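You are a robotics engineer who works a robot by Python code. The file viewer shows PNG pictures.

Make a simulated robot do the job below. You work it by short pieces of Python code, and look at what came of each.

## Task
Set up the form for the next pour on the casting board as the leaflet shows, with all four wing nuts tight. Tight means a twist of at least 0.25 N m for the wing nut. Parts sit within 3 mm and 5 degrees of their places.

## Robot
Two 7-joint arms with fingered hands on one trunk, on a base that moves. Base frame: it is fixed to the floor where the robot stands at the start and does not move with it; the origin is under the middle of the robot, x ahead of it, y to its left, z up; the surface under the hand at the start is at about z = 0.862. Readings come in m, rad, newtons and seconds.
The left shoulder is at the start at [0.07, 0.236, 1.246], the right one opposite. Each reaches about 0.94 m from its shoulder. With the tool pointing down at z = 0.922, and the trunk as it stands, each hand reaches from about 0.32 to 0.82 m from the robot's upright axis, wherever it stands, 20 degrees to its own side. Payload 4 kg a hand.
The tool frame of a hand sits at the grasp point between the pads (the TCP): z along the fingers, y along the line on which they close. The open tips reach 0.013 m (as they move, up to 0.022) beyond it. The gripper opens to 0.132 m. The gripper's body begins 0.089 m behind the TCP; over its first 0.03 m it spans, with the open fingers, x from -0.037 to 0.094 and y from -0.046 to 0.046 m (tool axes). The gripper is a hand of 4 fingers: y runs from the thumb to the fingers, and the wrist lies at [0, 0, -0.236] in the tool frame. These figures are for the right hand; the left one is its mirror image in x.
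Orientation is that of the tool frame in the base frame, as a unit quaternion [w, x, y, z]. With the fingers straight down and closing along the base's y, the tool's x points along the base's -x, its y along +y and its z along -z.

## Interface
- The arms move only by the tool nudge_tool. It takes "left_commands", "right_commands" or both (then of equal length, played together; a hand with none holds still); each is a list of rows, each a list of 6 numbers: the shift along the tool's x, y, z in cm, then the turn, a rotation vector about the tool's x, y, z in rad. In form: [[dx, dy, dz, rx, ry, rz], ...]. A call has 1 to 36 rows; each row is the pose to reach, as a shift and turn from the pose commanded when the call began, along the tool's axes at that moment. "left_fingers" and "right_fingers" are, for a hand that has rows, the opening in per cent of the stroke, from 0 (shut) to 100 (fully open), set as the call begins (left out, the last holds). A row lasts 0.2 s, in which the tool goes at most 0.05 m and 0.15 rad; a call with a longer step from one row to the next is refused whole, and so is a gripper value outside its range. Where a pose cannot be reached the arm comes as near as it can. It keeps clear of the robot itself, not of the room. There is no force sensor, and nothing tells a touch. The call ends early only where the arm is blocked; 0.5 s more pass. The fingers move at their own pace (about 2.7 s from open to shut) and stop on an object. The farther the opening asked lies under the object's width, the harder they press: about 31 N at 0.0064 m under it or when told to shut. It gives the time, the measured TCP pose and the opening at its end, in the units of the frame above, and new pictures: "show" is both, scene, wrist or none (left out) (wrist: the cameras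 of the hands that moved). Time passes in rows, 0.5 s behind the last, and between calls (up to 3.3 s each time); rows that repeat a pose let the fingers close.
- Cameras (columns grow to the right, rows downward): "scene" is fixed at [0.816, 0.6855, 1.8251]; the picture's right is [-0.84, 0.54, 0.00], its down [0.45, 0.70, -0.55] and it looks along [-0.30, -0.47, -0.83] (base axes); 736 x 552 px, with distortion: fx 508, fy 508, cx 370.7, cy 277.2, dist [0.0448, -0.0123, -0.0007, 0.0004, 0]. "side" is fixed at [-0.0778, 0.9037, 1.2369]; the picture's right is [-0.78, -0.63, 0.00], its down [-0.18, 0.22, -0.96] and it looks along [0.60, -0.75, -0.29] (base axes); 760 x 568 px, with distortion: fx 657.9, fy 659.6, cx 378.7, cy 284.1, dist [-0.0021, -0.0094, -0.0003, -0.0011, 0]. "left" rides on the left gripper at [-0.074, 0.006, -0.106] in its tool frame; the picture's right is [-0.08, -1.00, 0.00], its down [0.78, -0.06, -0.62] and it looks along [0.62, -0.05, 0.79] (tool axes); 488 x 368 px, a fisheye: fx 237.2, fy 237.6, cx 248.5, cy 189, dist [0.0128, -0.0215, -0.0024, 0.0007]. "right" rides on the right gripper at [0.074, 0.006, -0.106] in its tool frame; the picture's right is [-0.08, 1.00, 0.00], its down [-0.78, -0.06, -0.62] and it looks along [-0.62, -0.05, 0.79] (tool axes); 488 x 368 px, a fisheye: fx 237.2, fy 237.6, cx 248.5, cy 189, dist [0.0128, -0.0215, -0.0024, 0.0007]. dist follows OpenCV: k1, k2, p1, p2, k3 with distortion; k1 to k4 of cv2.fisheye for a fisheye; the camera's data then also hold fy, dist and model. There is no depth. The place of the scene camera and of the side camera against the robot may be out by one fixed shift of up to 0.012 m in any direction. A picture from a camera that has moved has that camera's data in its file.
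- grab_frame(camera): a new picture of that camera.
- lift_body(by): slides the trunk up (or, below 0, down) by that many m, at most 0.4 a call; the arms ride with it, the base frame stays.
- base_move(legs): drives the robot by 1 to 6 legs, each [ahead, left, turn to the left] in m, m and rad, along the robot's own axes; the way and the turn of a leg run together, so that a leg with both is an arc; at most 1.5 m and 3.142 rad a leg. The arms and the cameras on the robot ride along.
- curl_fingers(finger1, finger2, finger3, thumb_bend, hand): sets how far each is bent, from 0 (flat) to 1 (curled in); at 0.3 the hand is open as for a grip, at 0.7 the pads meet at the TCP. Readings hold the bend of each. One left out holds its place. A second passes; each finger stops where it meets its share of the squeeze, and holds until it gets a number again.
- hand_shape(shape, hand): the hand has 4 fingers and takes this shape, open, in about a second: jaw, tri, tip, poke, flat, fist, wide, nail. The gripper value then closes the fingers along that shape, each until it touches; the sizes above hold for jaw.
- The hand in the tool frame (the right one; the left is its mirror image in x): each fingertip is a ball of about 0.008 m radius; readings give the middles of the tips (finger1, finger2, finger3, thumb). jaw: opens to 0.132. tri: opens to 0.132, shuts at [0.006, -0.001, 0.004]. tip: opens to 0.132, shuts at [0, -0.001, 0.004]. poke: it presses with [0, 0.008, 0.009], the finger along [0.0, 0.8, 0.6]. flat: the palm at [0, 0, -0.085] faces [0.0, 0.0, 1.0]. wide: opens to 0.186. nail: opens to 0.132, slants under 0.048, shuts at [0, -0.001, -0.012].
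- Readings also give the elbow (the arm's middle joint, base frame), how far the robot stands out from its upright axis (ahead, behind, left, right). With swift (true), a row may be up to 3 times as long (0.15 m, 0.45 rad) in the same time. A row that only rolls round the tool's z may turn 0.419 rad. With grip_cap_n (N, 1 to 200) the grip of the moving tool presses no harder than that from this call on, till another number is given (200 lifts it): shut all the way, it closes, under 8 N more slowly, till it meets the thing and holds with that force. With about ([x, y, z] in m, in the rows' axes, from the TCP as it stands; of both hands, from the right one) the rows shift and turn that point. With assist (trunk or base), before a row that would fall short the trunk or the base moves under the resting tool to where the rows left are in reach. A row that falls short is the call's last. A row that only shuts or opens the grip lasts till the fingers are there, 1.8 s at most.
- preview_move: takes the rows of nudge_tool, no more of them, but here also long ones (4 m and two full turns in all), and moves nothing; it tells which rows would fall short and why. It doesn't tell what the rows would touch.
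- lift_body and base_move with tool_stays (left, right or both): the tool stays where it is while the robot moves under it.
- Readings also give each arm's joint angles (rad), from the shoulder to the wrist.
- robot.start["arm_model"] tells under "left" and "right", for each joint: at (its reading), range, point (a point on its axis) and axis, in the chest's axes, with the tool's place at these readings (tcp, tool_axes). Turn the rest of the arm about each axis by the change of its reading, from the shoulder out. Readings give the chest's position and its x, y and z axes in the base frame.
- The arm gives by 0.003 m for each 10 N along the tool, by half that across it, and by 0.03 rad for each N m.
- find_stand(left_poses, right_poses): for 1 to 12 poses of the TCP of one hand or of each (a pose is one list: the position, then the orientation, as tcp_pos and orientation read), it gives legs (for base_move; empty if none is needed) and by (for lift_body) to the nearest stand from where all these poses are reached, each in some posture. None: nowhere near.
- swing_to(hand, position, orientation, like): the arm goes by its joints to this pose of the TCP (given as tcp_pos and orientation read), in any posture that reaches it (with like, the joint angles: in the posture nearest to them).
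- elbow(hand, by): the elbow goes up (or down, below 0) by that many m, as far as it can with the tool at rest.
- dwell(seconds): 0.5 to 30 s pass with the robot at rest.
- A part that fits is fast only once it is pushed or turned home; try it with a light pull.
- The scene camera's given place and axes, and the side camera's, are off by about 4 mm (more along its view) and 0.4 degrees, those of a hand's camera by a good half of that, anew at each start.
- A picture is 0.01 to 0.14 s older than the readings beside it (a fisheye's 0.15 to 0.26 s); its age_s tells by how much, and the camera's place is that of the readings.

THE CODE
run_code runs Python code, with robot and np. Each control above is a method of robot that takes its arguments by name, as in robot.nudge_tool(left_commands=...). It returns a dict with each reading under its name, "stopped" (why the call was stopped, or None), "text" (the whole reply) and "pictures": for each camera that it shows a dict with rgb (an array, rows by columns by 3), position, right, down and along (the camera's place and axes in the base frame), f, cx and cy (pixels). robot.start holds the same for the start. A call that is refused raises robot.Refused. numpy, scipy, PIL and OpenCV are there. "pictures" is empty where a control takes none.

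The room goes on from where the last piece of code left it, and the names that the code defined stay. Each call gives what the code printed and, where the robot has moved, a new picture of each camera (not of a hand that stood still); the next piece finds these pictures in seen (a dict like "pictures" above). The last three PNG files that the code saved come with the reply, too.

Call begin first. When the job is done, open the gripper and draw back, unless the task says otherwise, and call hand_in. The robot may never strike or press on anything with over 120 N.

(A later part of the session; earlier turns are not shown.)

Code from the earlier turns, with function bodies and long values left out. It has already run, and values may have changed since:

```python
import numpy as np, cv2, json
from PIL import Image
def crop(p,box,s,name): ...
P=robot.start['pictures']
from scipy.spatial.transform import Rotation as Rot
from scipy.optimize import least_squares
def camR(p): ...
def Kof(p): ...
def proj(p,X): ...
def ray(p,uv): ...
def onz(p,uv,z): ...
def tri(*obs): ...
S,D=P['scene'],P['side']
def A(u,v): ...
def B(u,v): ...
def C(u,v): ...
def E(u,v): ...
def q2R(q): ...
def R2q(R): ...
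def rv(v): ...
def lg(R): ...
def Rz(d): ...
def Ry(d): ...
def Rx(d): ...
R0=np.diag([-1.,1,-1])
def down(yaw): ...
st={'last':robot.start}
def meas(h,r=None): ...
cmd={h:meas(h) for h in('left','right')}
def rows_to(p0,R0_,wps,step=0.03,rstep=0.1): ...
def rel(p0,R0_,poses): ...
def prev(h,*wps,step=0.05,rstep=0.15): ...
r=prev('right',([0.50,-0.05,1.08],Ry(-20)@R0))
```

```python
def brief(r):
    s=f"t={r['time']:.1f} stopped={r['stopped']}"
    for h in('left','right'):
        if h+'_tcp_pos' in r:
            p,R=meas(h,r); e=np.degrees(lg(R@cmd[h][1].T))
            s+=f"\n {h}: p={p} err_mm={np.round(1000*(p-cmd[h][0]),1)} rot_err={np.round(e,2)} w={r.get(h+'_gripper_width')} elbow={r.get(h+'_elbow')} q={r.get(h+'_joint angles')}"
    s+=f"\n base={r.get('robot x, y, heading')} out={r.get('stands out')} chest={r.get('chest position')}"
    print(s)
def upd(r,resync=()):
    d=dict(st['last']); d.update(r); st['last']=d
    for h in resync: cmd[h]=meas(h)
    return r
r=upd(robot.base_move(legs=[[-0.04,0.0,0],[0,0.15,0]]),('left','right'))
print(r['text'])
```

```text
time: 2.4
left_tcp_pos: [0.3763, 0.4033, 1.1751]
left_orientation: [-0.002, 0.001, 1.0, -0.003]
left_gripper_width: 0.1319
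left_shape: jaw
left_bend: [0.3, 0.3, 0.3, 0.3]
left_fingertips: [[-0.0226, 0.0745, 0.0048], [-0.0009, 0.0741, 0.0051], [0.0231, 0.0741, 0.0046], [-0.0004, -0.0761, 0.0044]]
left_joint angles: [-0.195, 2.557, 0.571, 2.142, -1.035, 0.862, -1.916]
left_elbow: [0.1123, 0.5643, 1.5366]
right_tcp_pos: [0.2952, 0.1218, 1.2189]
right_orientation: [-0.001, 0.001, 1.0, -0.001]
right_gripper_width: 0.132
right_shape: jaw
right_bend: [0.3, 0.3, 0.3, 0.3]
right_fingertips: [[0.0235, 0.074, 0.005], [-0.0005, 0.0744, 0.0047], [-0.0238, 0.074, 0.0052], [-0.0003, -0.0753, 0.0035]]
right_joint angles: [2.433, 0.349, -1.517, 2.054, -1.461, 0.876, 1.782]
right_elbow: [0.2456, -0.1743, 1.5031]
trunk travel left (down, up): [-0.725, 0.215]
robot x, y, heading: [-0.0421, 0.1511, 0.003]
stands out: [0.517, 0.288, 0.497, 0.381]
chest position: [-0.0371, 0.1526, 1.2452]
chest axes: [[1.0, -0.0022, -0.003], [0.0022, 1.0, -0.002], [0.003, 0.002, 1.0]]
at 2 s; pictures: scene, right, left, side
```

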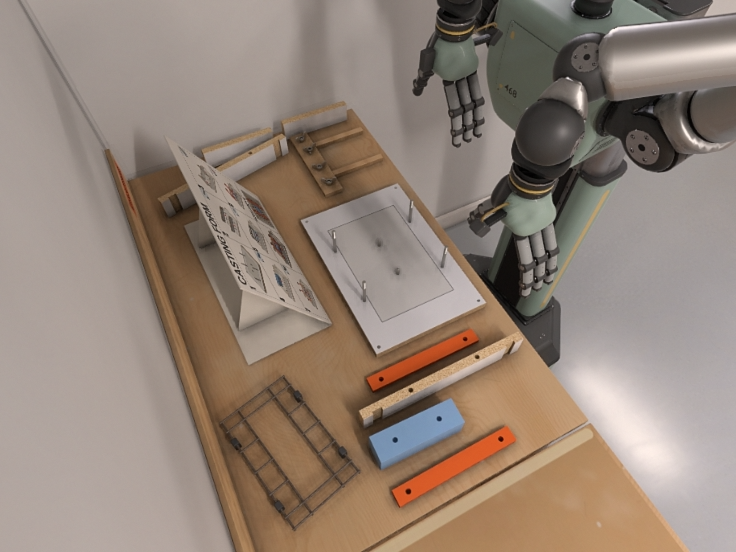

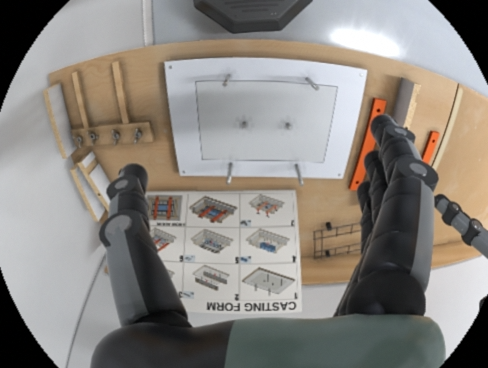

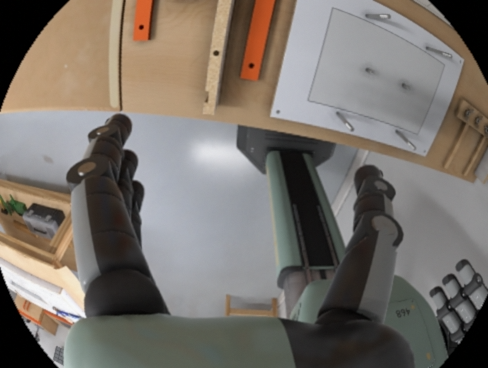

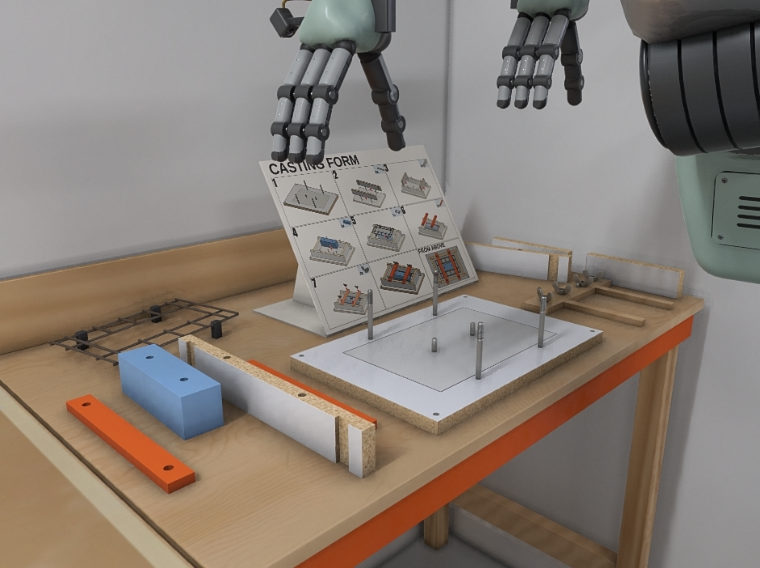

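```python
log=[]
def go(h,*wps,f=None,step=0.03,rstep=0.1,hold=0,quiet=False,**kw):
    p0,Rc=cmd[h]; poses=rows_to(p0,Rc,wps,step,rstep)
    poses+= [poses[-1]]*hold
    first=True
    while poses:
        # keep relative rotation under pi per call
        n=0;tot=0;Rp=cmd[h][1]
        for p,R in poses[:36]:
            tot+=np.linalg.norm(lg(Rp.T@R)); Rp=R
            if tot>3.0: break
            n+=1
        part,poses=poses[:n],poses[n:]
        a={h+'_commands':rel(*cmd[h],part)}
        if f is not None and first: a[h+'_fingers']=float(f)
        a.update(kw)
        r=upd(robot.nudge_tool(**a)); first=False
        cmd[h]=(np.array(part[-1][0]),part[-1][1])
        pm,Rm=meas(h); log.append((h,r['time'],cmd[h],(pm,Rm)))
        if r['stopped'] or 'short' in r['text']:
            print('!!!',r['text']); brief(r); raise RuntimeError('stopped')
    if not quiet: bh(h,r)
    return r
def bh(h,r=None):
    r=r or st['last']; p,R=meas(h,r); e=np.degrees(lg(R@cmd[h][1].T))
    print(f"t={r['time']:.1f} {h}: p={p} err_mm={np.round(1000*(p-cmd[h][0]),1)} rot_err={np.round(e,2)} w={r.get(h+'_gripper_width')} elbow={r.get(h+'_elbow')} q={r.get(h+'_joint angles')} chestz={r['chest position'][2]}")
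shots=[]
def snap(c):
    r=robot.grab_frame(camera=c); p=r['pictures'][c] if 'pictures' in r else r
    p=dict(p); p['cam']=c
    if c in cmd: p['cmd']=cmd[c]; p['meas']=meas(c)
    p['id']=len(shots); shots.append(p); return p
r=go('right',([0.52,0.0,1.03],Ry(-15)@R0))
print(r['text'])
rr=robot.grab_frame(camera='right'); print(rr.keys(), rr['text'])
p=snap('right')
def rot180(p): return np.ascontiguousarray(p['rgb'][::-1,::-1])
crop(rot180(p),(40,0,440,300),3.5,'a.png')
```

```text
t=5.4 right: p=[ 0.5186 -0.0007  1.0304] err_mm=[-1.4 -0.7  0.4] rot_err=[ 0.26  0.18 -0.2 ] w=0.132 elbow=[0.2936, -0.2358, 1.4174] q=[2.208, 0.517, -2.143, 1.941, -1.103, 0.171, 1.374] chestz=1.2458
time: 5.4
left_tcp_pos: [0.3764, 0.4004, 1.1768]
left_orientation: [-0.002, 0.001, 1.0, -0.002]
left_gripper_width: 0.1319
left_shape: jaw
left_bend: [0.3, 0.3, 0.3, 0.3]
left_fingertips: [[-0.0226, 0.0745, 0.0048], [-0.0009, 0.0741, 0.0051], [0.0231, 0.0741, 0.0046], [-0.0004, -0.0761, 0.0044]]
left_joint angles: [-0.192, 2.555, 0.572, 2.143, -1.035, 0.862, -1.915]
left_elbow: [0.1148, 0.5648, 1.5328]
right_tcp_pos: [0.5186, -0.0007, 1.0304]
right_orientation: [0.129, 0.002, 0.992, 0.002]
right_gripper_width: 0.132
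right_shape: jaw
right_bend: [0.3, 0.3, 0.3, 0.3]
right_fingertips: [[0.0235, 0.074, 0.005], [-0.0005, 0.0744, 0.0047], [-0.0238, 0.074, 0.0052], [-0.0003, -0.0753, 0.0035]]
right_joint angles: [2.208, 0.517, -2.143, 1.941, -1.103, 0.171, 1.374]
right_elbow: [0.2936, -0.2358, 1.4174]
right joints allow a turn about the tool's z of: [1.745, -4.538]
trunk travel left (down, up): [-0.725, 0.215]
robot x, y, heading: [-0.0421, 0.151, 0.003]
stands out: [0.593, 0.288, 0.494, 0.462]
chest position: [-0.0354, 0.1509, 1.2458]
chest axes: [[1.0, -0.0025, -0.0032], [0.0025, 1.0, -0.0002], [0.0032, 0.0002, 1.0]]
dict_keys(['stopped', 'text', 'taken', 'pictures']) taken
at 5 s; pictures: scene, right, side, a.png
```

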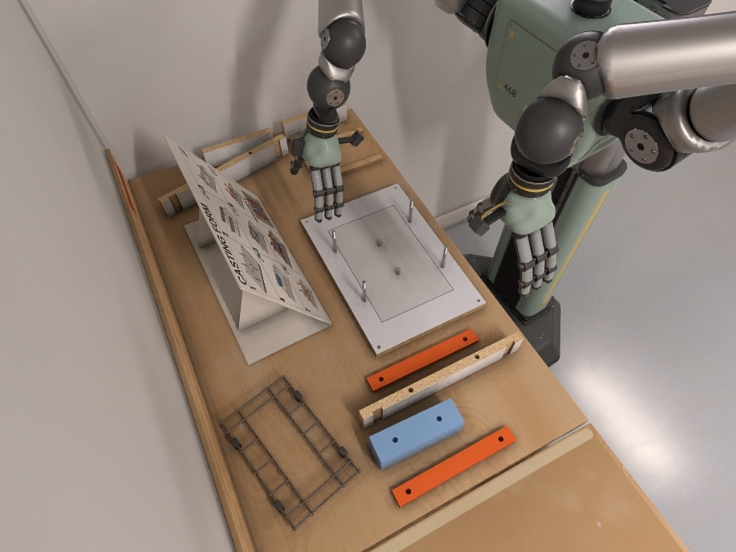

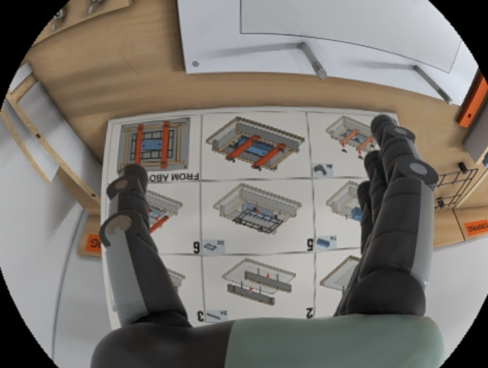

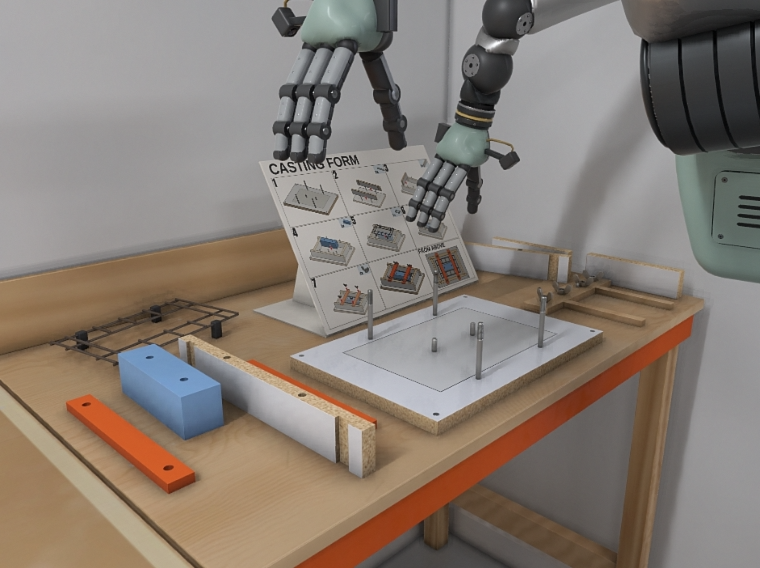

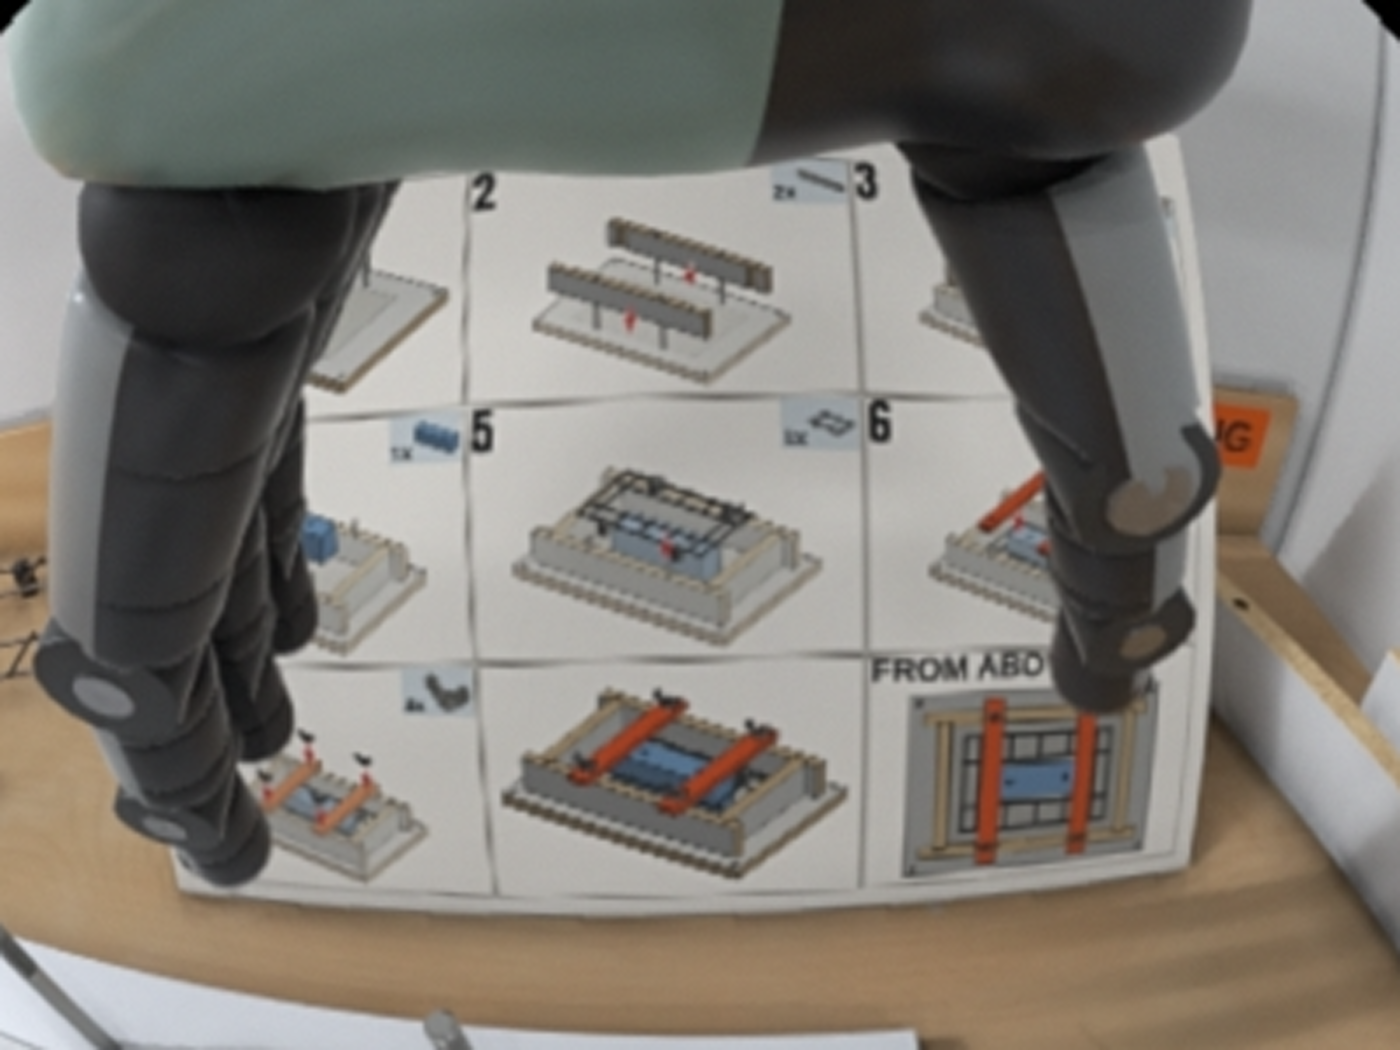

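```python
def rectify(p,O,U,V,w,h,res=0.0003,name=None,interp=cv2.INTER_CUBIC):
    U=np.asarray(U,float);V=np.asarray(V,float)
    a=(np.arange(int(round(w/res)))+0.5)*res-w/2; b=(np.arange(int(round(h/res)))+0.5)*res-h/2
    X=np.asarray(O)+a[None,:,None]*U+b[:,None,None]*V
    uv=proj(p,X).astype(np.float32)
    im=cv2.remap(p['rgb'],uv[...,0],uv[...,1],interp)
    if name: Image.fromarray(im).save(name)
    return im
LO=np.array([0.663,-0.022,0.98]); LU=np.array([-0.06,-0.998,0]); LV=np.array([-0.49,0.03,-0.87])
go('right',([0.585,-0.11,0.975],Ry(-15)@R0)); p=snap('right'); rectify(p,LO,LU,LV,0.46,0.34,0.00035,'a.png')
go('right',([0.60,0.0,0.99],Ry(-15)@R0)); p=snap('right'); rectify(p,LO,LU,LV,0.46,0.34,0.00035,'b.png')
go('right',([0.63,-0.09,1.06],Ry(-20)@R0)); p=snap('right'); rectify(p,LO,LU,LV,0.46,0.34,0.00035,'c.png')
```

```text
t=6.9 right: p=[ 0.5838 -0.1142  0.9757] err_mm=[-1.2 -4.2  0.7] rot_err=[ 0.27  0.3  -0.31] w=0.132 elbow=[0.2909, -0.2861, 1.3617] q=[2.044, 0.691, -2.194, 1.693, -1.068, 0.108, 0.979] chestz=1.2474
t=8.3 right: p=[ 0.6011 -0.0012  0.9895] err_mm=[ 1.1 -1.2 -0.5] rot_err=[ 0.16  0.18 -0.33] w=0.132 elbow=[0.3309, -0.2067, 1.3698] q=[2.004, 0.433, -2.098, 1.592, -1.11, 0.147, 1.155] chestz=1.2455
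t=9.8 right: p=[ 0.6279 -0.0948  1.0614] err_mm=[-2.1 -4.8  1.4] rot_err=[ 0.27  0.08 -0.19] w=0.132 elbow=[0.2881, -0.266, 1.3914] q=[2.145, 0.613, -2.138, 1.576, -1.129, 0.183, 0.955] chestz=1.2455
at 10 s; pictures: scene, right, side, a.png, b.png, c.png
```

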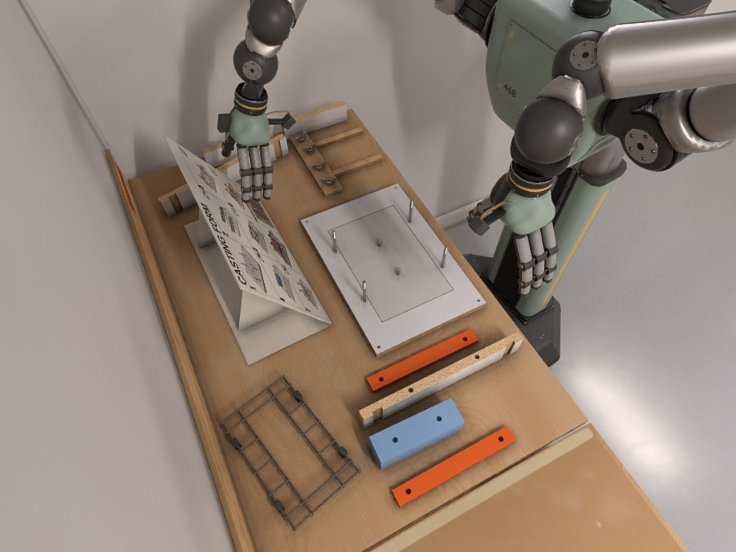

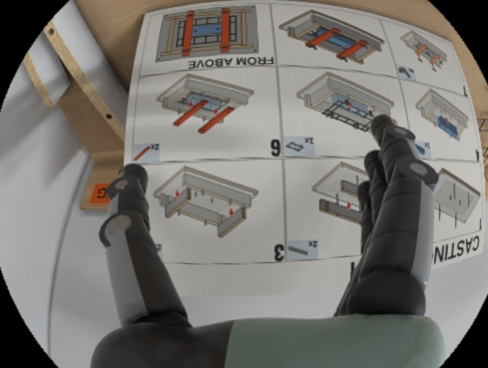

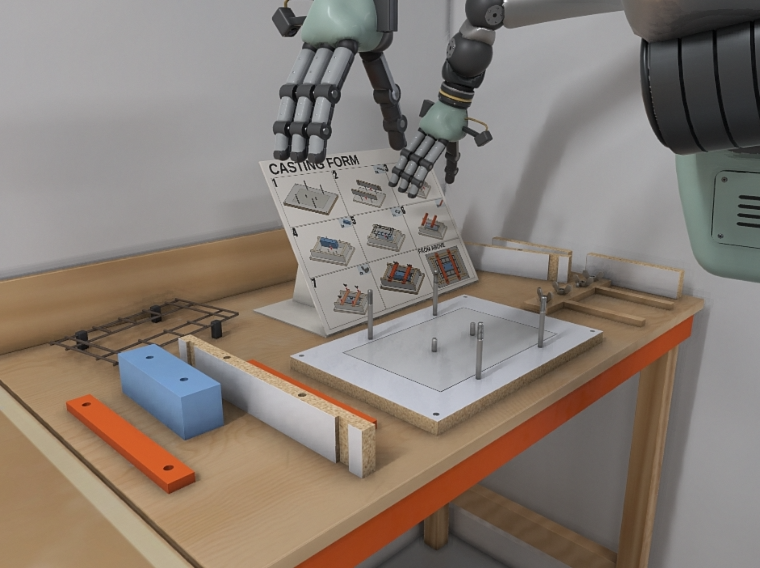

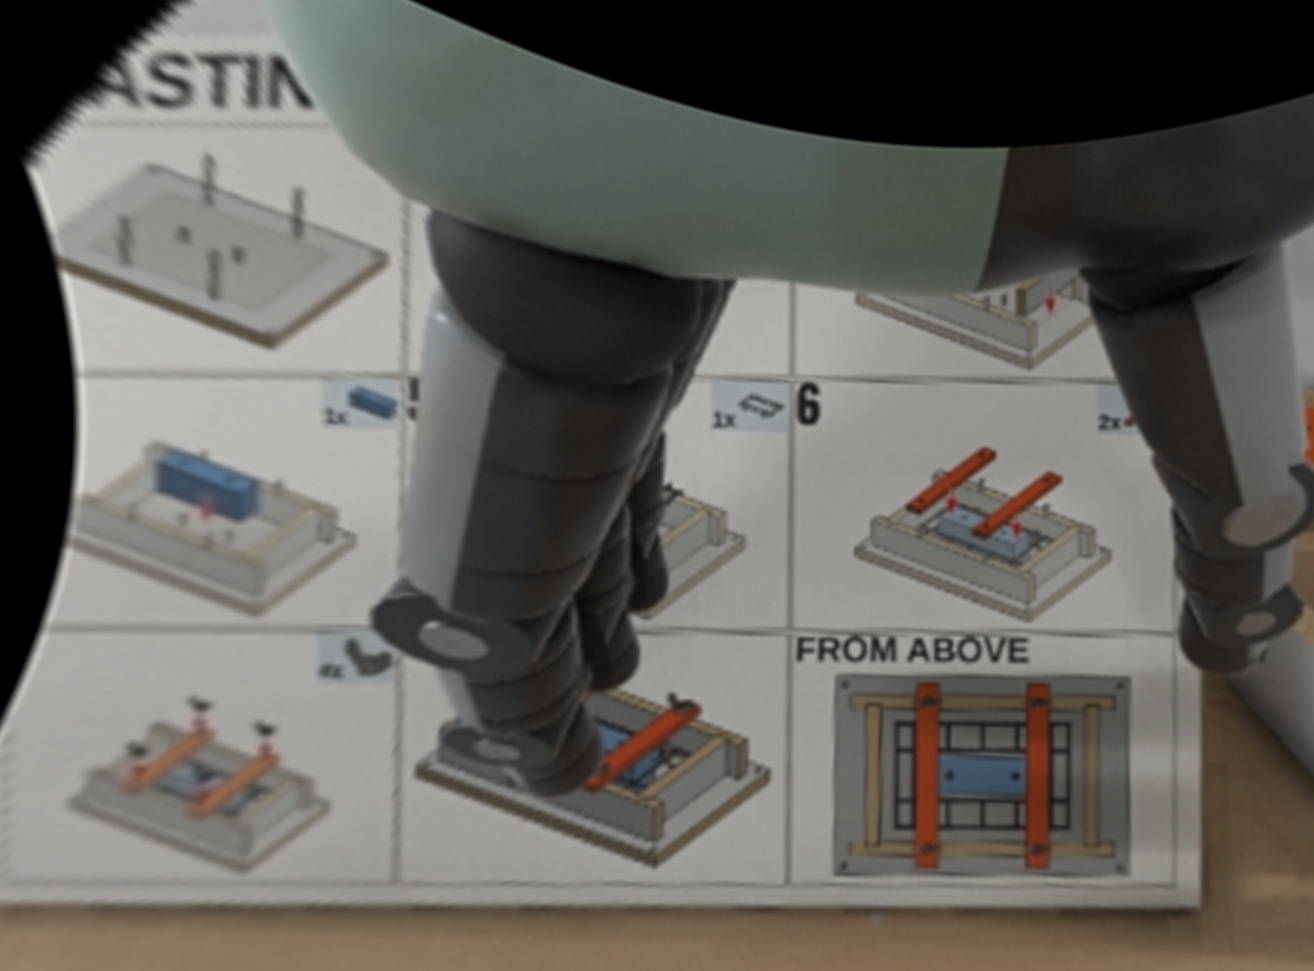

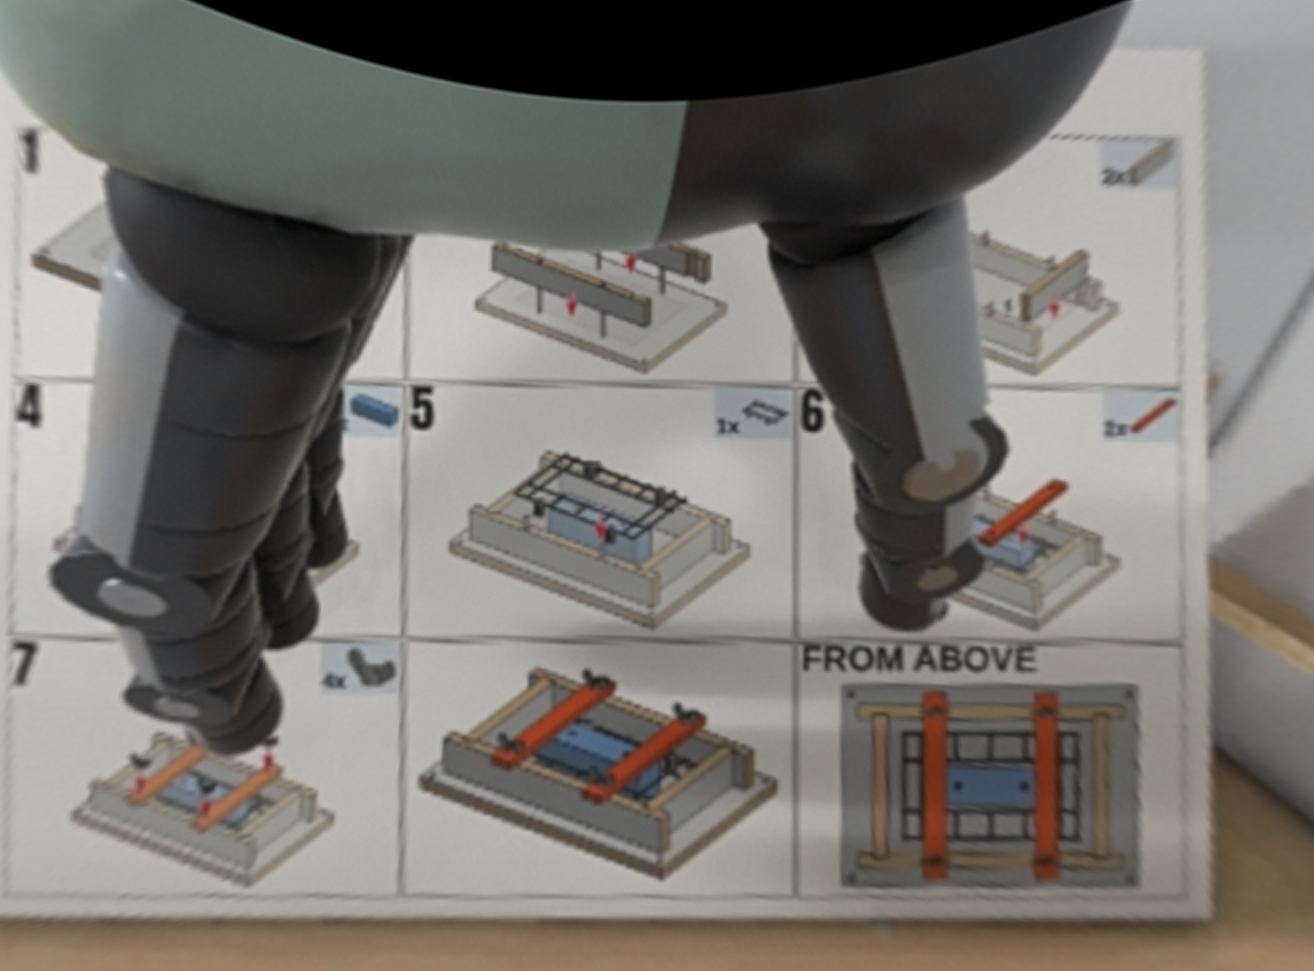

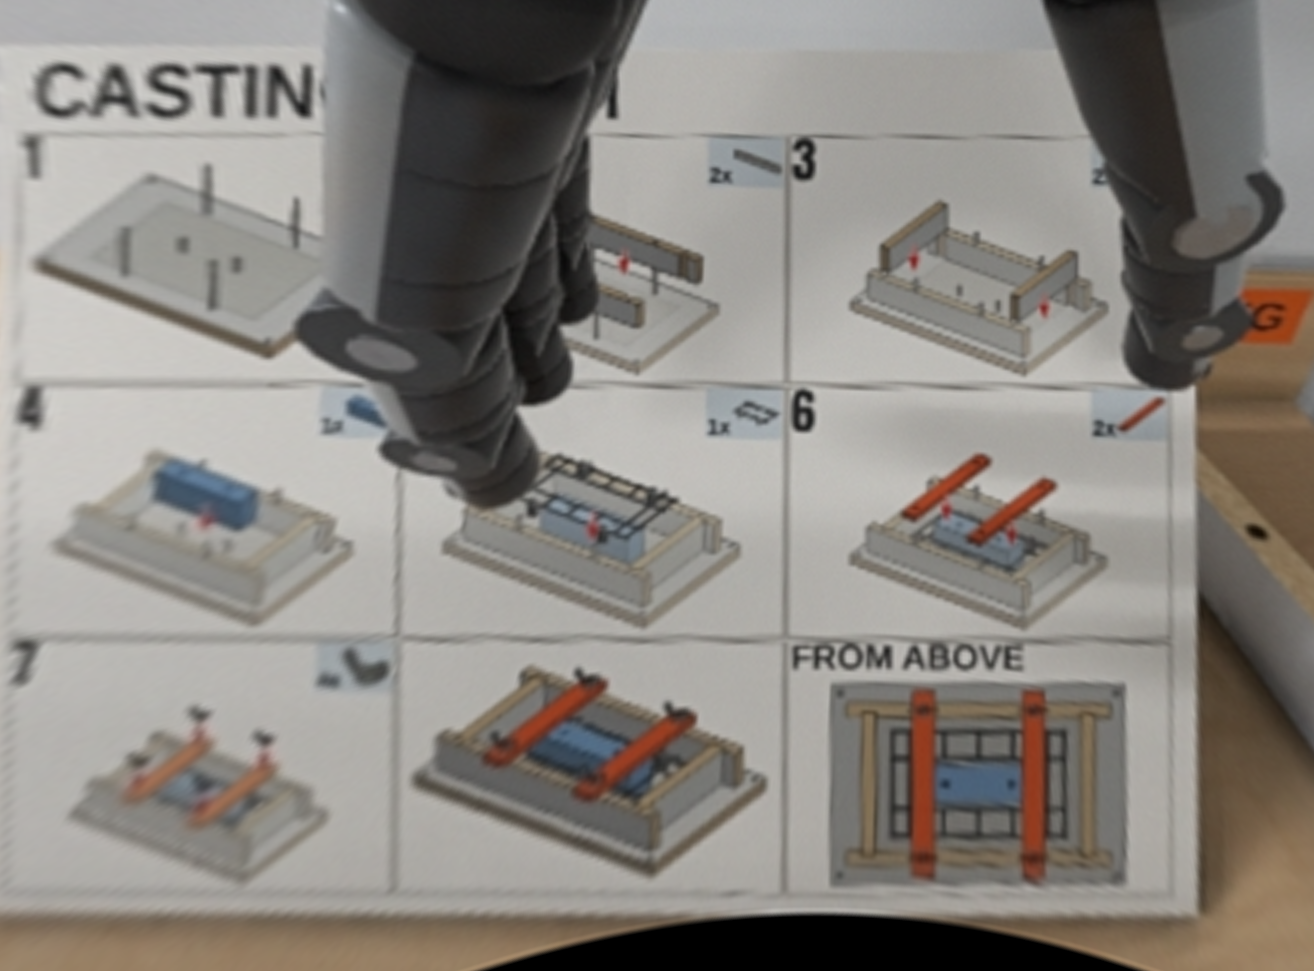

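```python
def tilt(yaw,pitch=0,roll=0):
    # pitch about tool y, roll about tool x
    return down(yaw)@rv([np.radians(roll),0,0])@rv([0,np.radians(pitch),0])
cal=[]
go('right',([0.48,0.0,1.08],R0),quiet=True)
for pos,R in [([0.42,0.10,1.06],tilt(0)),([0.40,0.12,1.00],tilt(-20,15)),([0.42,0.10,1.02],tilt(40,10)),([0.41,0.10,1.05],tilt(85,0)),([0.41,0.06,1.00],tilt(85,20)),([0.43,0.10,1.02],tilt(85,0,15)),([0.44,0.12,1.04],tilt(130,5,-10)),([0.44,0.10,1.04],tilt(175,0))]:
    pr=prev('right',(pos,R))
    if 'every row' not in pr['text']: print(pos,pr['text']); continue
    go('right',(pos,R),hold=2); cal.append(snap('right'))
def sheet(ims,n,name):
    ims=list(ims)
    while len(ims)%n: ims.append(np.zeros_like(ims[0]))
    Image.fromarray(np.vstack([np.hstack(ims[i:i+n]) for i in range(0,len(ims),n)])).save(name)
sheet([p['rgb'] for p in cal],3,'a.png')
```

```text
t=13.0 right: p=[0.4162 0.0963 1.0609] err_mm=[-3.8 -3.7  0.9] rot_err=[-0.11  0.23 -0.34] w=0.132 elbow=[0.3092, -0.1708, 1.4406] q=[2.22, 0.323, -1.946, 1.95, -1.199, 0.511, 1.607] chestz=1.2457
t=14.6 right: p=[0.3985 0.1185 1.0015] err_mm=[-1.5 -1.5  1.5] rot_err=[ 0.24  0.02 -0.25] w=0.132 elbow=[0.3425, -0.1661, 1.3788] q=[2.011, 0.318, -1.953, 1.817, -1.155, 0.597, 1.866] chestz=1.2462
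t=17.9 right: p=[0.4171 0.0986 1.0207] err_mm=[-2.9 -1.4  0.7] rot_err=[-0.18  0.07 -0.07] w=0.132 elbow=[0.3183, -0.1085, 1.4419] q=[2.218, 0.14, -2.133, 1.806, -1.11, 0.656, 0.867] chestz=1.2462
t=20.2 right: p=[0.4085 0.0966 1.0513] err_mm=[-1.5 -3.4  1.3] rot_err=[ 0.08 -0.08  0.22] w=0.132 elbow=[0.2843, -0.15, 1.4774] q=[2.365, 0.262, -2.14, 2.011, -0.948, 0.553, 0.215] chestz=1.2441
t=21.9 right: p=[0.41   0.0581 1.0013] err_mm=[ 0.  -1.9  1.3] rot_err=[-0.14 -0.11  0.16] w=0.132 elbow=[0.3001, -0.0516, 1.4615] q=[2.304, -0.023, -2.269, 1.895, -1.084, 0.597, 0.187] chestz=1.2463
t=23.5 right: p=[0.4275 0.0975 1.0193] err_mm=[-2.5 -2.5 -0.7] rot_err=[0.09 0.11 0.02] w=0.132 elbow=[0.287, -0.1303, 1.4778] q=[2.363, 0.202, -2.173, 2.145, -0.918, 0.204, 0.356] chestz=1.2459
t=26.2 right: p=[0.4376 0.1167 1.0429] err_mm=[-2.4 -3.3  2.9] rot_err=[-0.1  -0.02 -0.11] w=0.132 elbow=[0.282, -0.0439, 1.4822] q=[2.386, -0.052, -2.302, 1.738, -0.902, 0.789, -0.63] chestz=1.2458
t=28.5 right: p=[0.4394 0.0969 1.0406] err_mm=[-0.6 -3.1  0.6] rot_err=[ 0.11 -0.   -0.04] w=0.132 elbow=[0.2842, -0.1288, 1.4801] q=[2.377, 0.197, -2.257, 1.922, -0.843, 0.581, -1.391] chestz=1.2461
at 28 s; pictures: scene, right, side, a.png
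```

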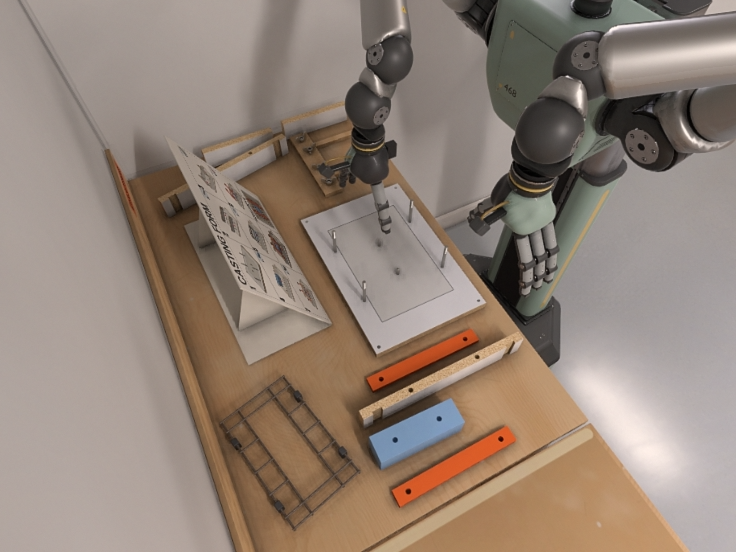

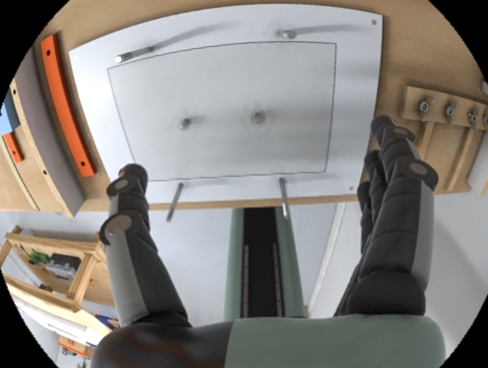

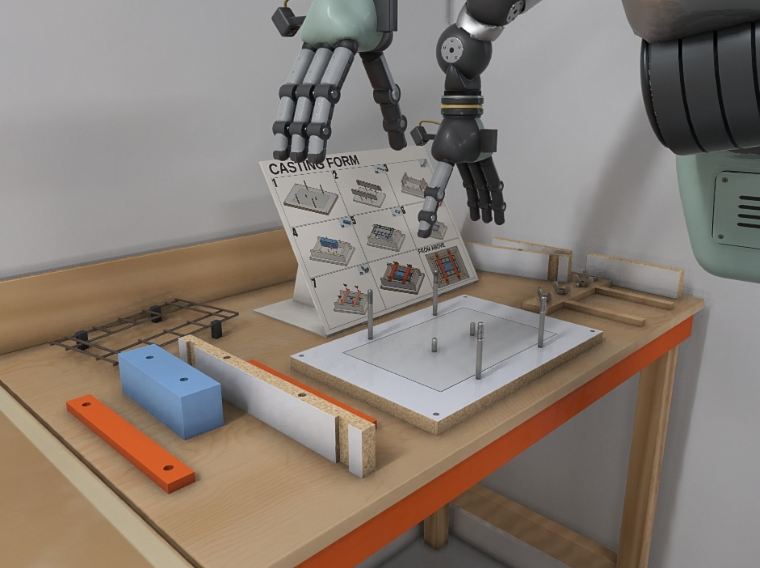

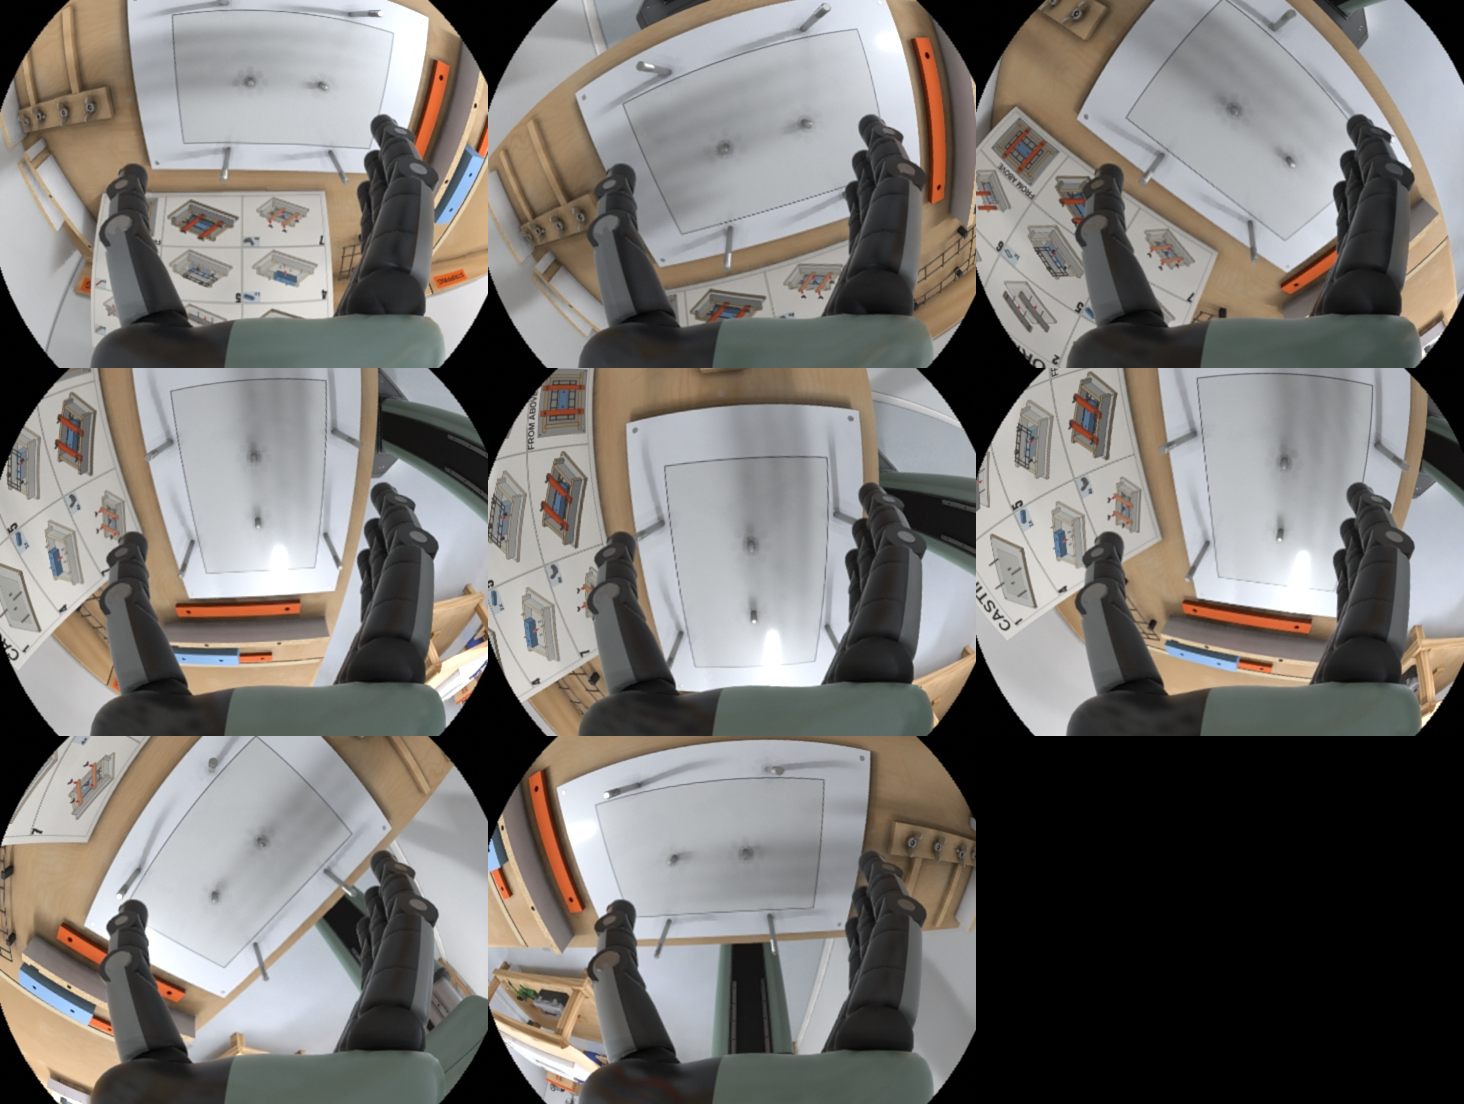

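```python
go('right',([0.40,-0.16,1.08],tilt(175)),hold=2); pR1=snap('right')
calL=[]
for pos,R in [([0.38,0.15,1.06],tilt(0)),([0.40,0.13,1.00],tilt(-15,-15)),([0.40,0.14,1.02],tilt(40,-10)),([0.41,0.14,1.05],tilt(85,0)),([0.41,0.18,1.00],tilt(85,-20)),([0.41,0.15,1.02],tilt(85,0,15)),([0.42,0.14,1.04],tilt(130,-5,-10)),([0.42,0.15,1.04],tilt(175,0))]:
    pr=prev('left',(pos,R))
    if 'every row' not in pr['text']: print(pos,pr['text']); continue
    go('left',(pos,R),hold=2); calL.append(snap('left'))
sheet([p['rgb'] for p in calL]+[pR1['rgb']],3,'a.png')
```

```text
t=31.5 right: p=[ 0.398  -0.1614  1.0814] err_mm=[-2.  -1.4  1.4] rot_err=[ 0.23  0.1  -0.16] w=0.132 elbow=[0.1742, -0.3471, 1.4269] q=[2.566, 0.916, -2.354, 2.119, -1.347, 0.503, -2.025] chestz=1.246
[0.38, 0.15, 1.06] left hand would fall short: row 4, 5, 6 (row 4: joint 2, 5 at its end (1 is at the shoulder); short by 0.049 m and 0.0 rad; another posture of the arm reaches the last pose; with assist the robot looks for a place from which the rows are in reach)
left fingertips at the last pose, as now bent (base frame): [[0.402, 0.222, 1.056], [0.379, 0.222, 1.056], [0.356, 0.222, 1.056], [0.38, 0.072, 1.056]]
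[0.4, 0.13, 1.0] left hand would fall short: row 4, 5, 6, 7 (row 4: joint 2, 5 at its end (1 is at the shoulder); short by 0.014 m and 0.017 rad; another posture of the arm reaches the last pose; with assist the robot looks for a place from which the rows are in reach)
left fingertips at the last pose, as now bent (base frame): [[0.441, 0.193, 1.002], [0.42, 0.199, 0.996], [0.398, 0.205, 0.99], [0.381, 0.054, 0.996]]
[0.4, 0.14, 1.02] left hand would fall short: row 4, 5, 6, 7 (row 4: joint 2, 5 at its end (1 is at the shoulder); short by 0.04 m and 0.087 rad; another posture of the arm reaches the last pose; with assist the robot looks for a place from which the rows are in reach)
left fingertips at the last pose, as now bent (base frame): [[0.37, 0.21, 1.02], [0.353, 0.195, 1.015], [0.335, 0.181, 1.011], [0.449, 0.08, 1.016]]
[0.41, 0.14, 1.05] left hand would fall short: row 5, 6, 7, 8, 9, 10 (row 5: joint 2, 5 at its end (1 is at the shoulder); short by 0.012 m and 0.052 rad; another posture of the arm reaches the last pose; with assist the robot looks for a place from which the rows are in reach)
left fingertips at the last pose, as now bent (base frame): [[0.338, 0.167, 1.045], [0.336, 0.144, 1.045], [0.334, 0.121, 1.045], [0.485, 0.131, 1.047]]
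[0.41, 0.18, 1.0] left hand would fall short: row 5, 6, 7, 8, 9, 10, 11 (row 5: joint 2, 5 at its end (1 is at the shoulder); short by 0.025 m and 0.122 rad; another posture of the arm reaches the last pose; with assist the robot looks for a place from which the rows are in reach)
left fingertips at the last pose, as now bent (base frame): [[0.338, 0.208, 1.004], [0.336, 0.186, 0.996], [0.334, 0.165, 0.988], [0.485, 0.173, 0.997]]
[0.41, 0.15, 1.02] left hand would fall short: row 7, 8, 9, 10, 11 (row 7: joint 2, 5 at its end (1 is at the shoulder); short by 0.01 m and 0.052 rad; another posture of the arm reaches the last pose; with assist the robot looks for a place from which the rows are in reach)
left fingertips at the last pose, as now bent (base frame): [[0.342, 0.177, 0.996], [0.34, 0.154, 0.996], [0.338, 0.131, 0.996], [0.484, 0.141, 1.036]]
[0.42, 0.14, 1.04] left hand would fall short: row 6, 7, 8, 9, 10, 11, 12, 13, 14, 15, 16 (row 6: joint 2, 5 at its end (1 is at the shoulder); short by 0.011 m and 0.07 rad; another posture of the arm reaches the last pose; with assist the robot looks for a place from which the rows are in reach)
left fingertips at the last pose, as now bent (base frame): [[0.348, 0.108, 1.05], [0.363, 0.091, 1.048], [0.377, 0.073, 1.046], [0.476, 0.186, 1.024]]
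[0.42, 0.15, 1.04] left hand would fall short: row 11, 12, 13, 14, 15, 16, 17, 18, 19, 20, 21 (row 11: joint 2, 5 at its end (1 is at the shoulder); short by 0.015 m and 0.14 rad; another posture of the arm reaches the last pose; with assist the robot looks for a place from which the rows are in reach)
left fingertips at the last pose, as now bent (base frame): [[0.39, 0.076, 1.035], [0.413, 0.074, 1.035], [0.436, 0.072, 1.035], [0.426, 0.224, 1.037]]
at 32 s; pictures: scene, right, side, a.png
```

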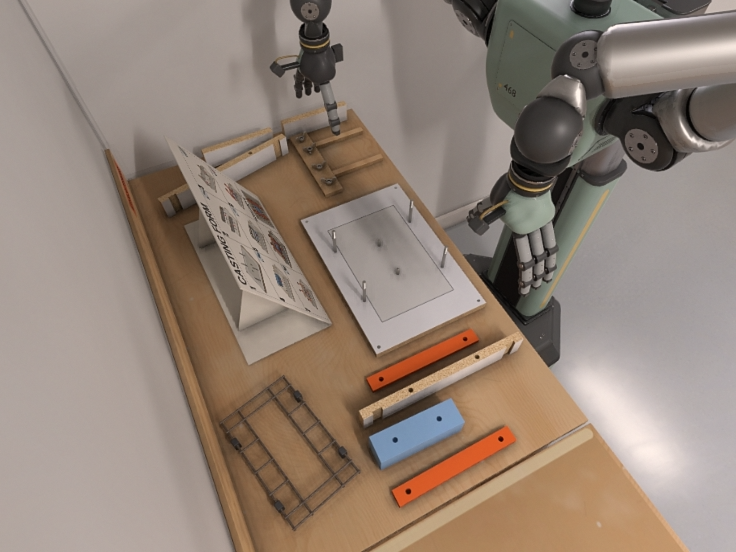

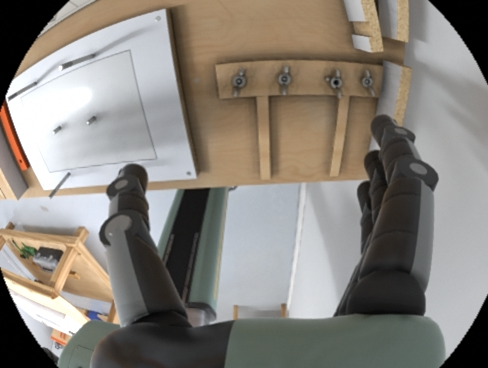

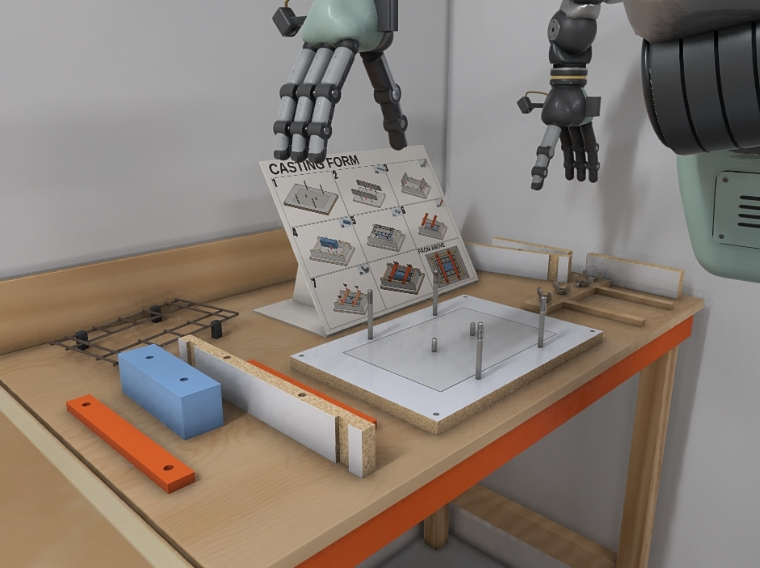

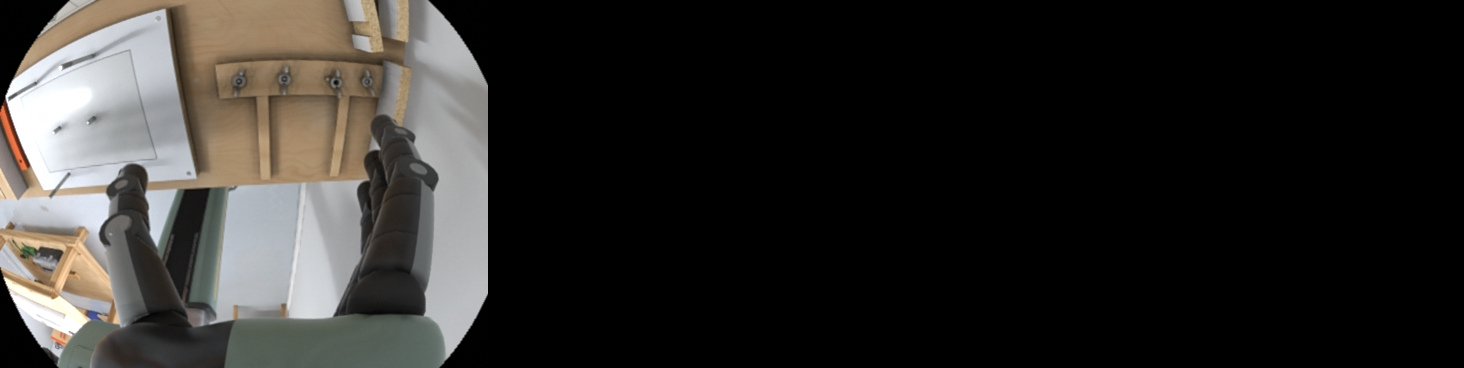

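```python
AM=robot.start['arm_model']
def fk(h,q,chest=None,full=False):
    m=AM[h]; R=np.eye(3); t=np.zeros(3); pts=[]
    for i in range(7):
        a=np.array(m['axis'][i]); a/=np.linalg.norm(a); c=np.array(m['point'][i])
        pts.append(R@c+t)
        Ri=rv(a*(q[i]-m['at'][i])); ti=c-Ri@c
        t=R@ti+t; R=R@Ri
    p=R@np.array(m['tcp'])+t; Rt=R@np.array(m['tool_axes']).T
    if chest is None: chest=(np.array(st['last']['chest position']),np.array(st['last']['chest axes']).T)
    c0,Rc=chest
    if full: return Rc@p+c0,Rc@Rt,np.array(pts)@Rc.T+c0
    return Rc@p+c0,Rc@Rt
def ik(h,p,R,q0,elbow=None,chest=None,wq=0.002):
    rg=np.array(AM[h]['range']); q0=np.clip(q0,rg[:,0]+1e-3,rg[:,1]-1e-3)
    def f(q):
        pp,RR,pts=fk(h,q,chest,True)
        r=[pp-p,0.3*lg(R.T@RR),wq*(q-q0)]
        if elbow is not None: r.append(0.02*(pts[3]-elbow))
        return np.concatenate(r)
    s=least_squares(f,q0,bounds=(rg[:,0],rg[:,1]))
    pp,RR,pts=fk(h,s.x,chest,True)
    return s.x,np.linalg.norm(pp-p),np.linalg.norm(lg(R.T@RR)),pts
for h in('left','right'):
    p,R,pts=fk(h,st['last'][h+'_joint angles'],full=True); print(h,p,meas(h)[0]);print(pts)
print(st['last']['stands out'],st['last']['robot x, y, heading'])
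rng=np.random.default_rng(0)
for h in('left',):
    rg=np.array(AM[h]['range'])
    for i in range(25):
        q,e,er,pts=ik(h,np.array([0.45,0.33,1.12]),tilt(85),rng.uniform(rg[:,0],rg[:,1]),wq=1e-4)
        if e<1e-3 and er<0.01: print(np.round(q,2),pts[3])
crop(pR1,(180,0,488,368),3,'a.png')
```

```text
left [0.374  0.3987 1.1782] [0.3758 0.3992 1.1758]
[[0.0312 0.3116 1.2465]
 [0.0314 0.3848 1.2465]
 [0.0483 0.4423 1.3319]
 [0.1153 0.5619 1.535 ]
 [0.3178 0.3783 1.4655]
 [0.3739 0.3984 1.4146]
 [0.3739 0.3985 1.3596]]
right [ 0.3959 -0.1627  1.0824] [ 0.398  -0.1614  1.0814]
[[ 0.0304 -0.0129  1.2461]
 [ 0.0302 -0.0862  1.246 ]
 [ 0.0645 -0.1689  1.2992]
 [ 0.1729 -0.3487  1.4259]
 [ 0.3633 -0.1443  1.3875]
 [ 0.3958 -0.1635  1.3188]
 [ 0.3958 -0.1633  1.2638]]
[0.539, 0.288, 0.493, 0.58] [-0.0421, 0.151, 0.003]
[-0.77  2.57  1.07  1.89 -1.34  0.61 -0.43] [0.2567 0.5502 1.455 ]
[-0.77  2.57  1.07  1.89 -1.34  0.61 -0.43] [0.2567 0.5502 1.4551]
[ 2.27  0.61 -1.93  1.88 -1.47  0.55 -0.46] [0.2705 0.5587 1.4317]
[ 2.27  0.61 -1.93  1.88 -1.46  0.55 -0.46] [0.2701 0.5586 1.4323]
[-0.77  2.57  1.07  1.89 -1.34  0.61 -0.43] [0.2568 0.5503 1.455 ]
[-0.77  2.57  1.07  1.89 -1.34  0.61 -0.43] [0.2568 0.5503 1.455 ]
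[ 2.68  0.35 -2.57  1.96 -0.77  0.78 -0.25] [0.2022 0.4864 1.5332]
at 32 s; pictures: a.png
```

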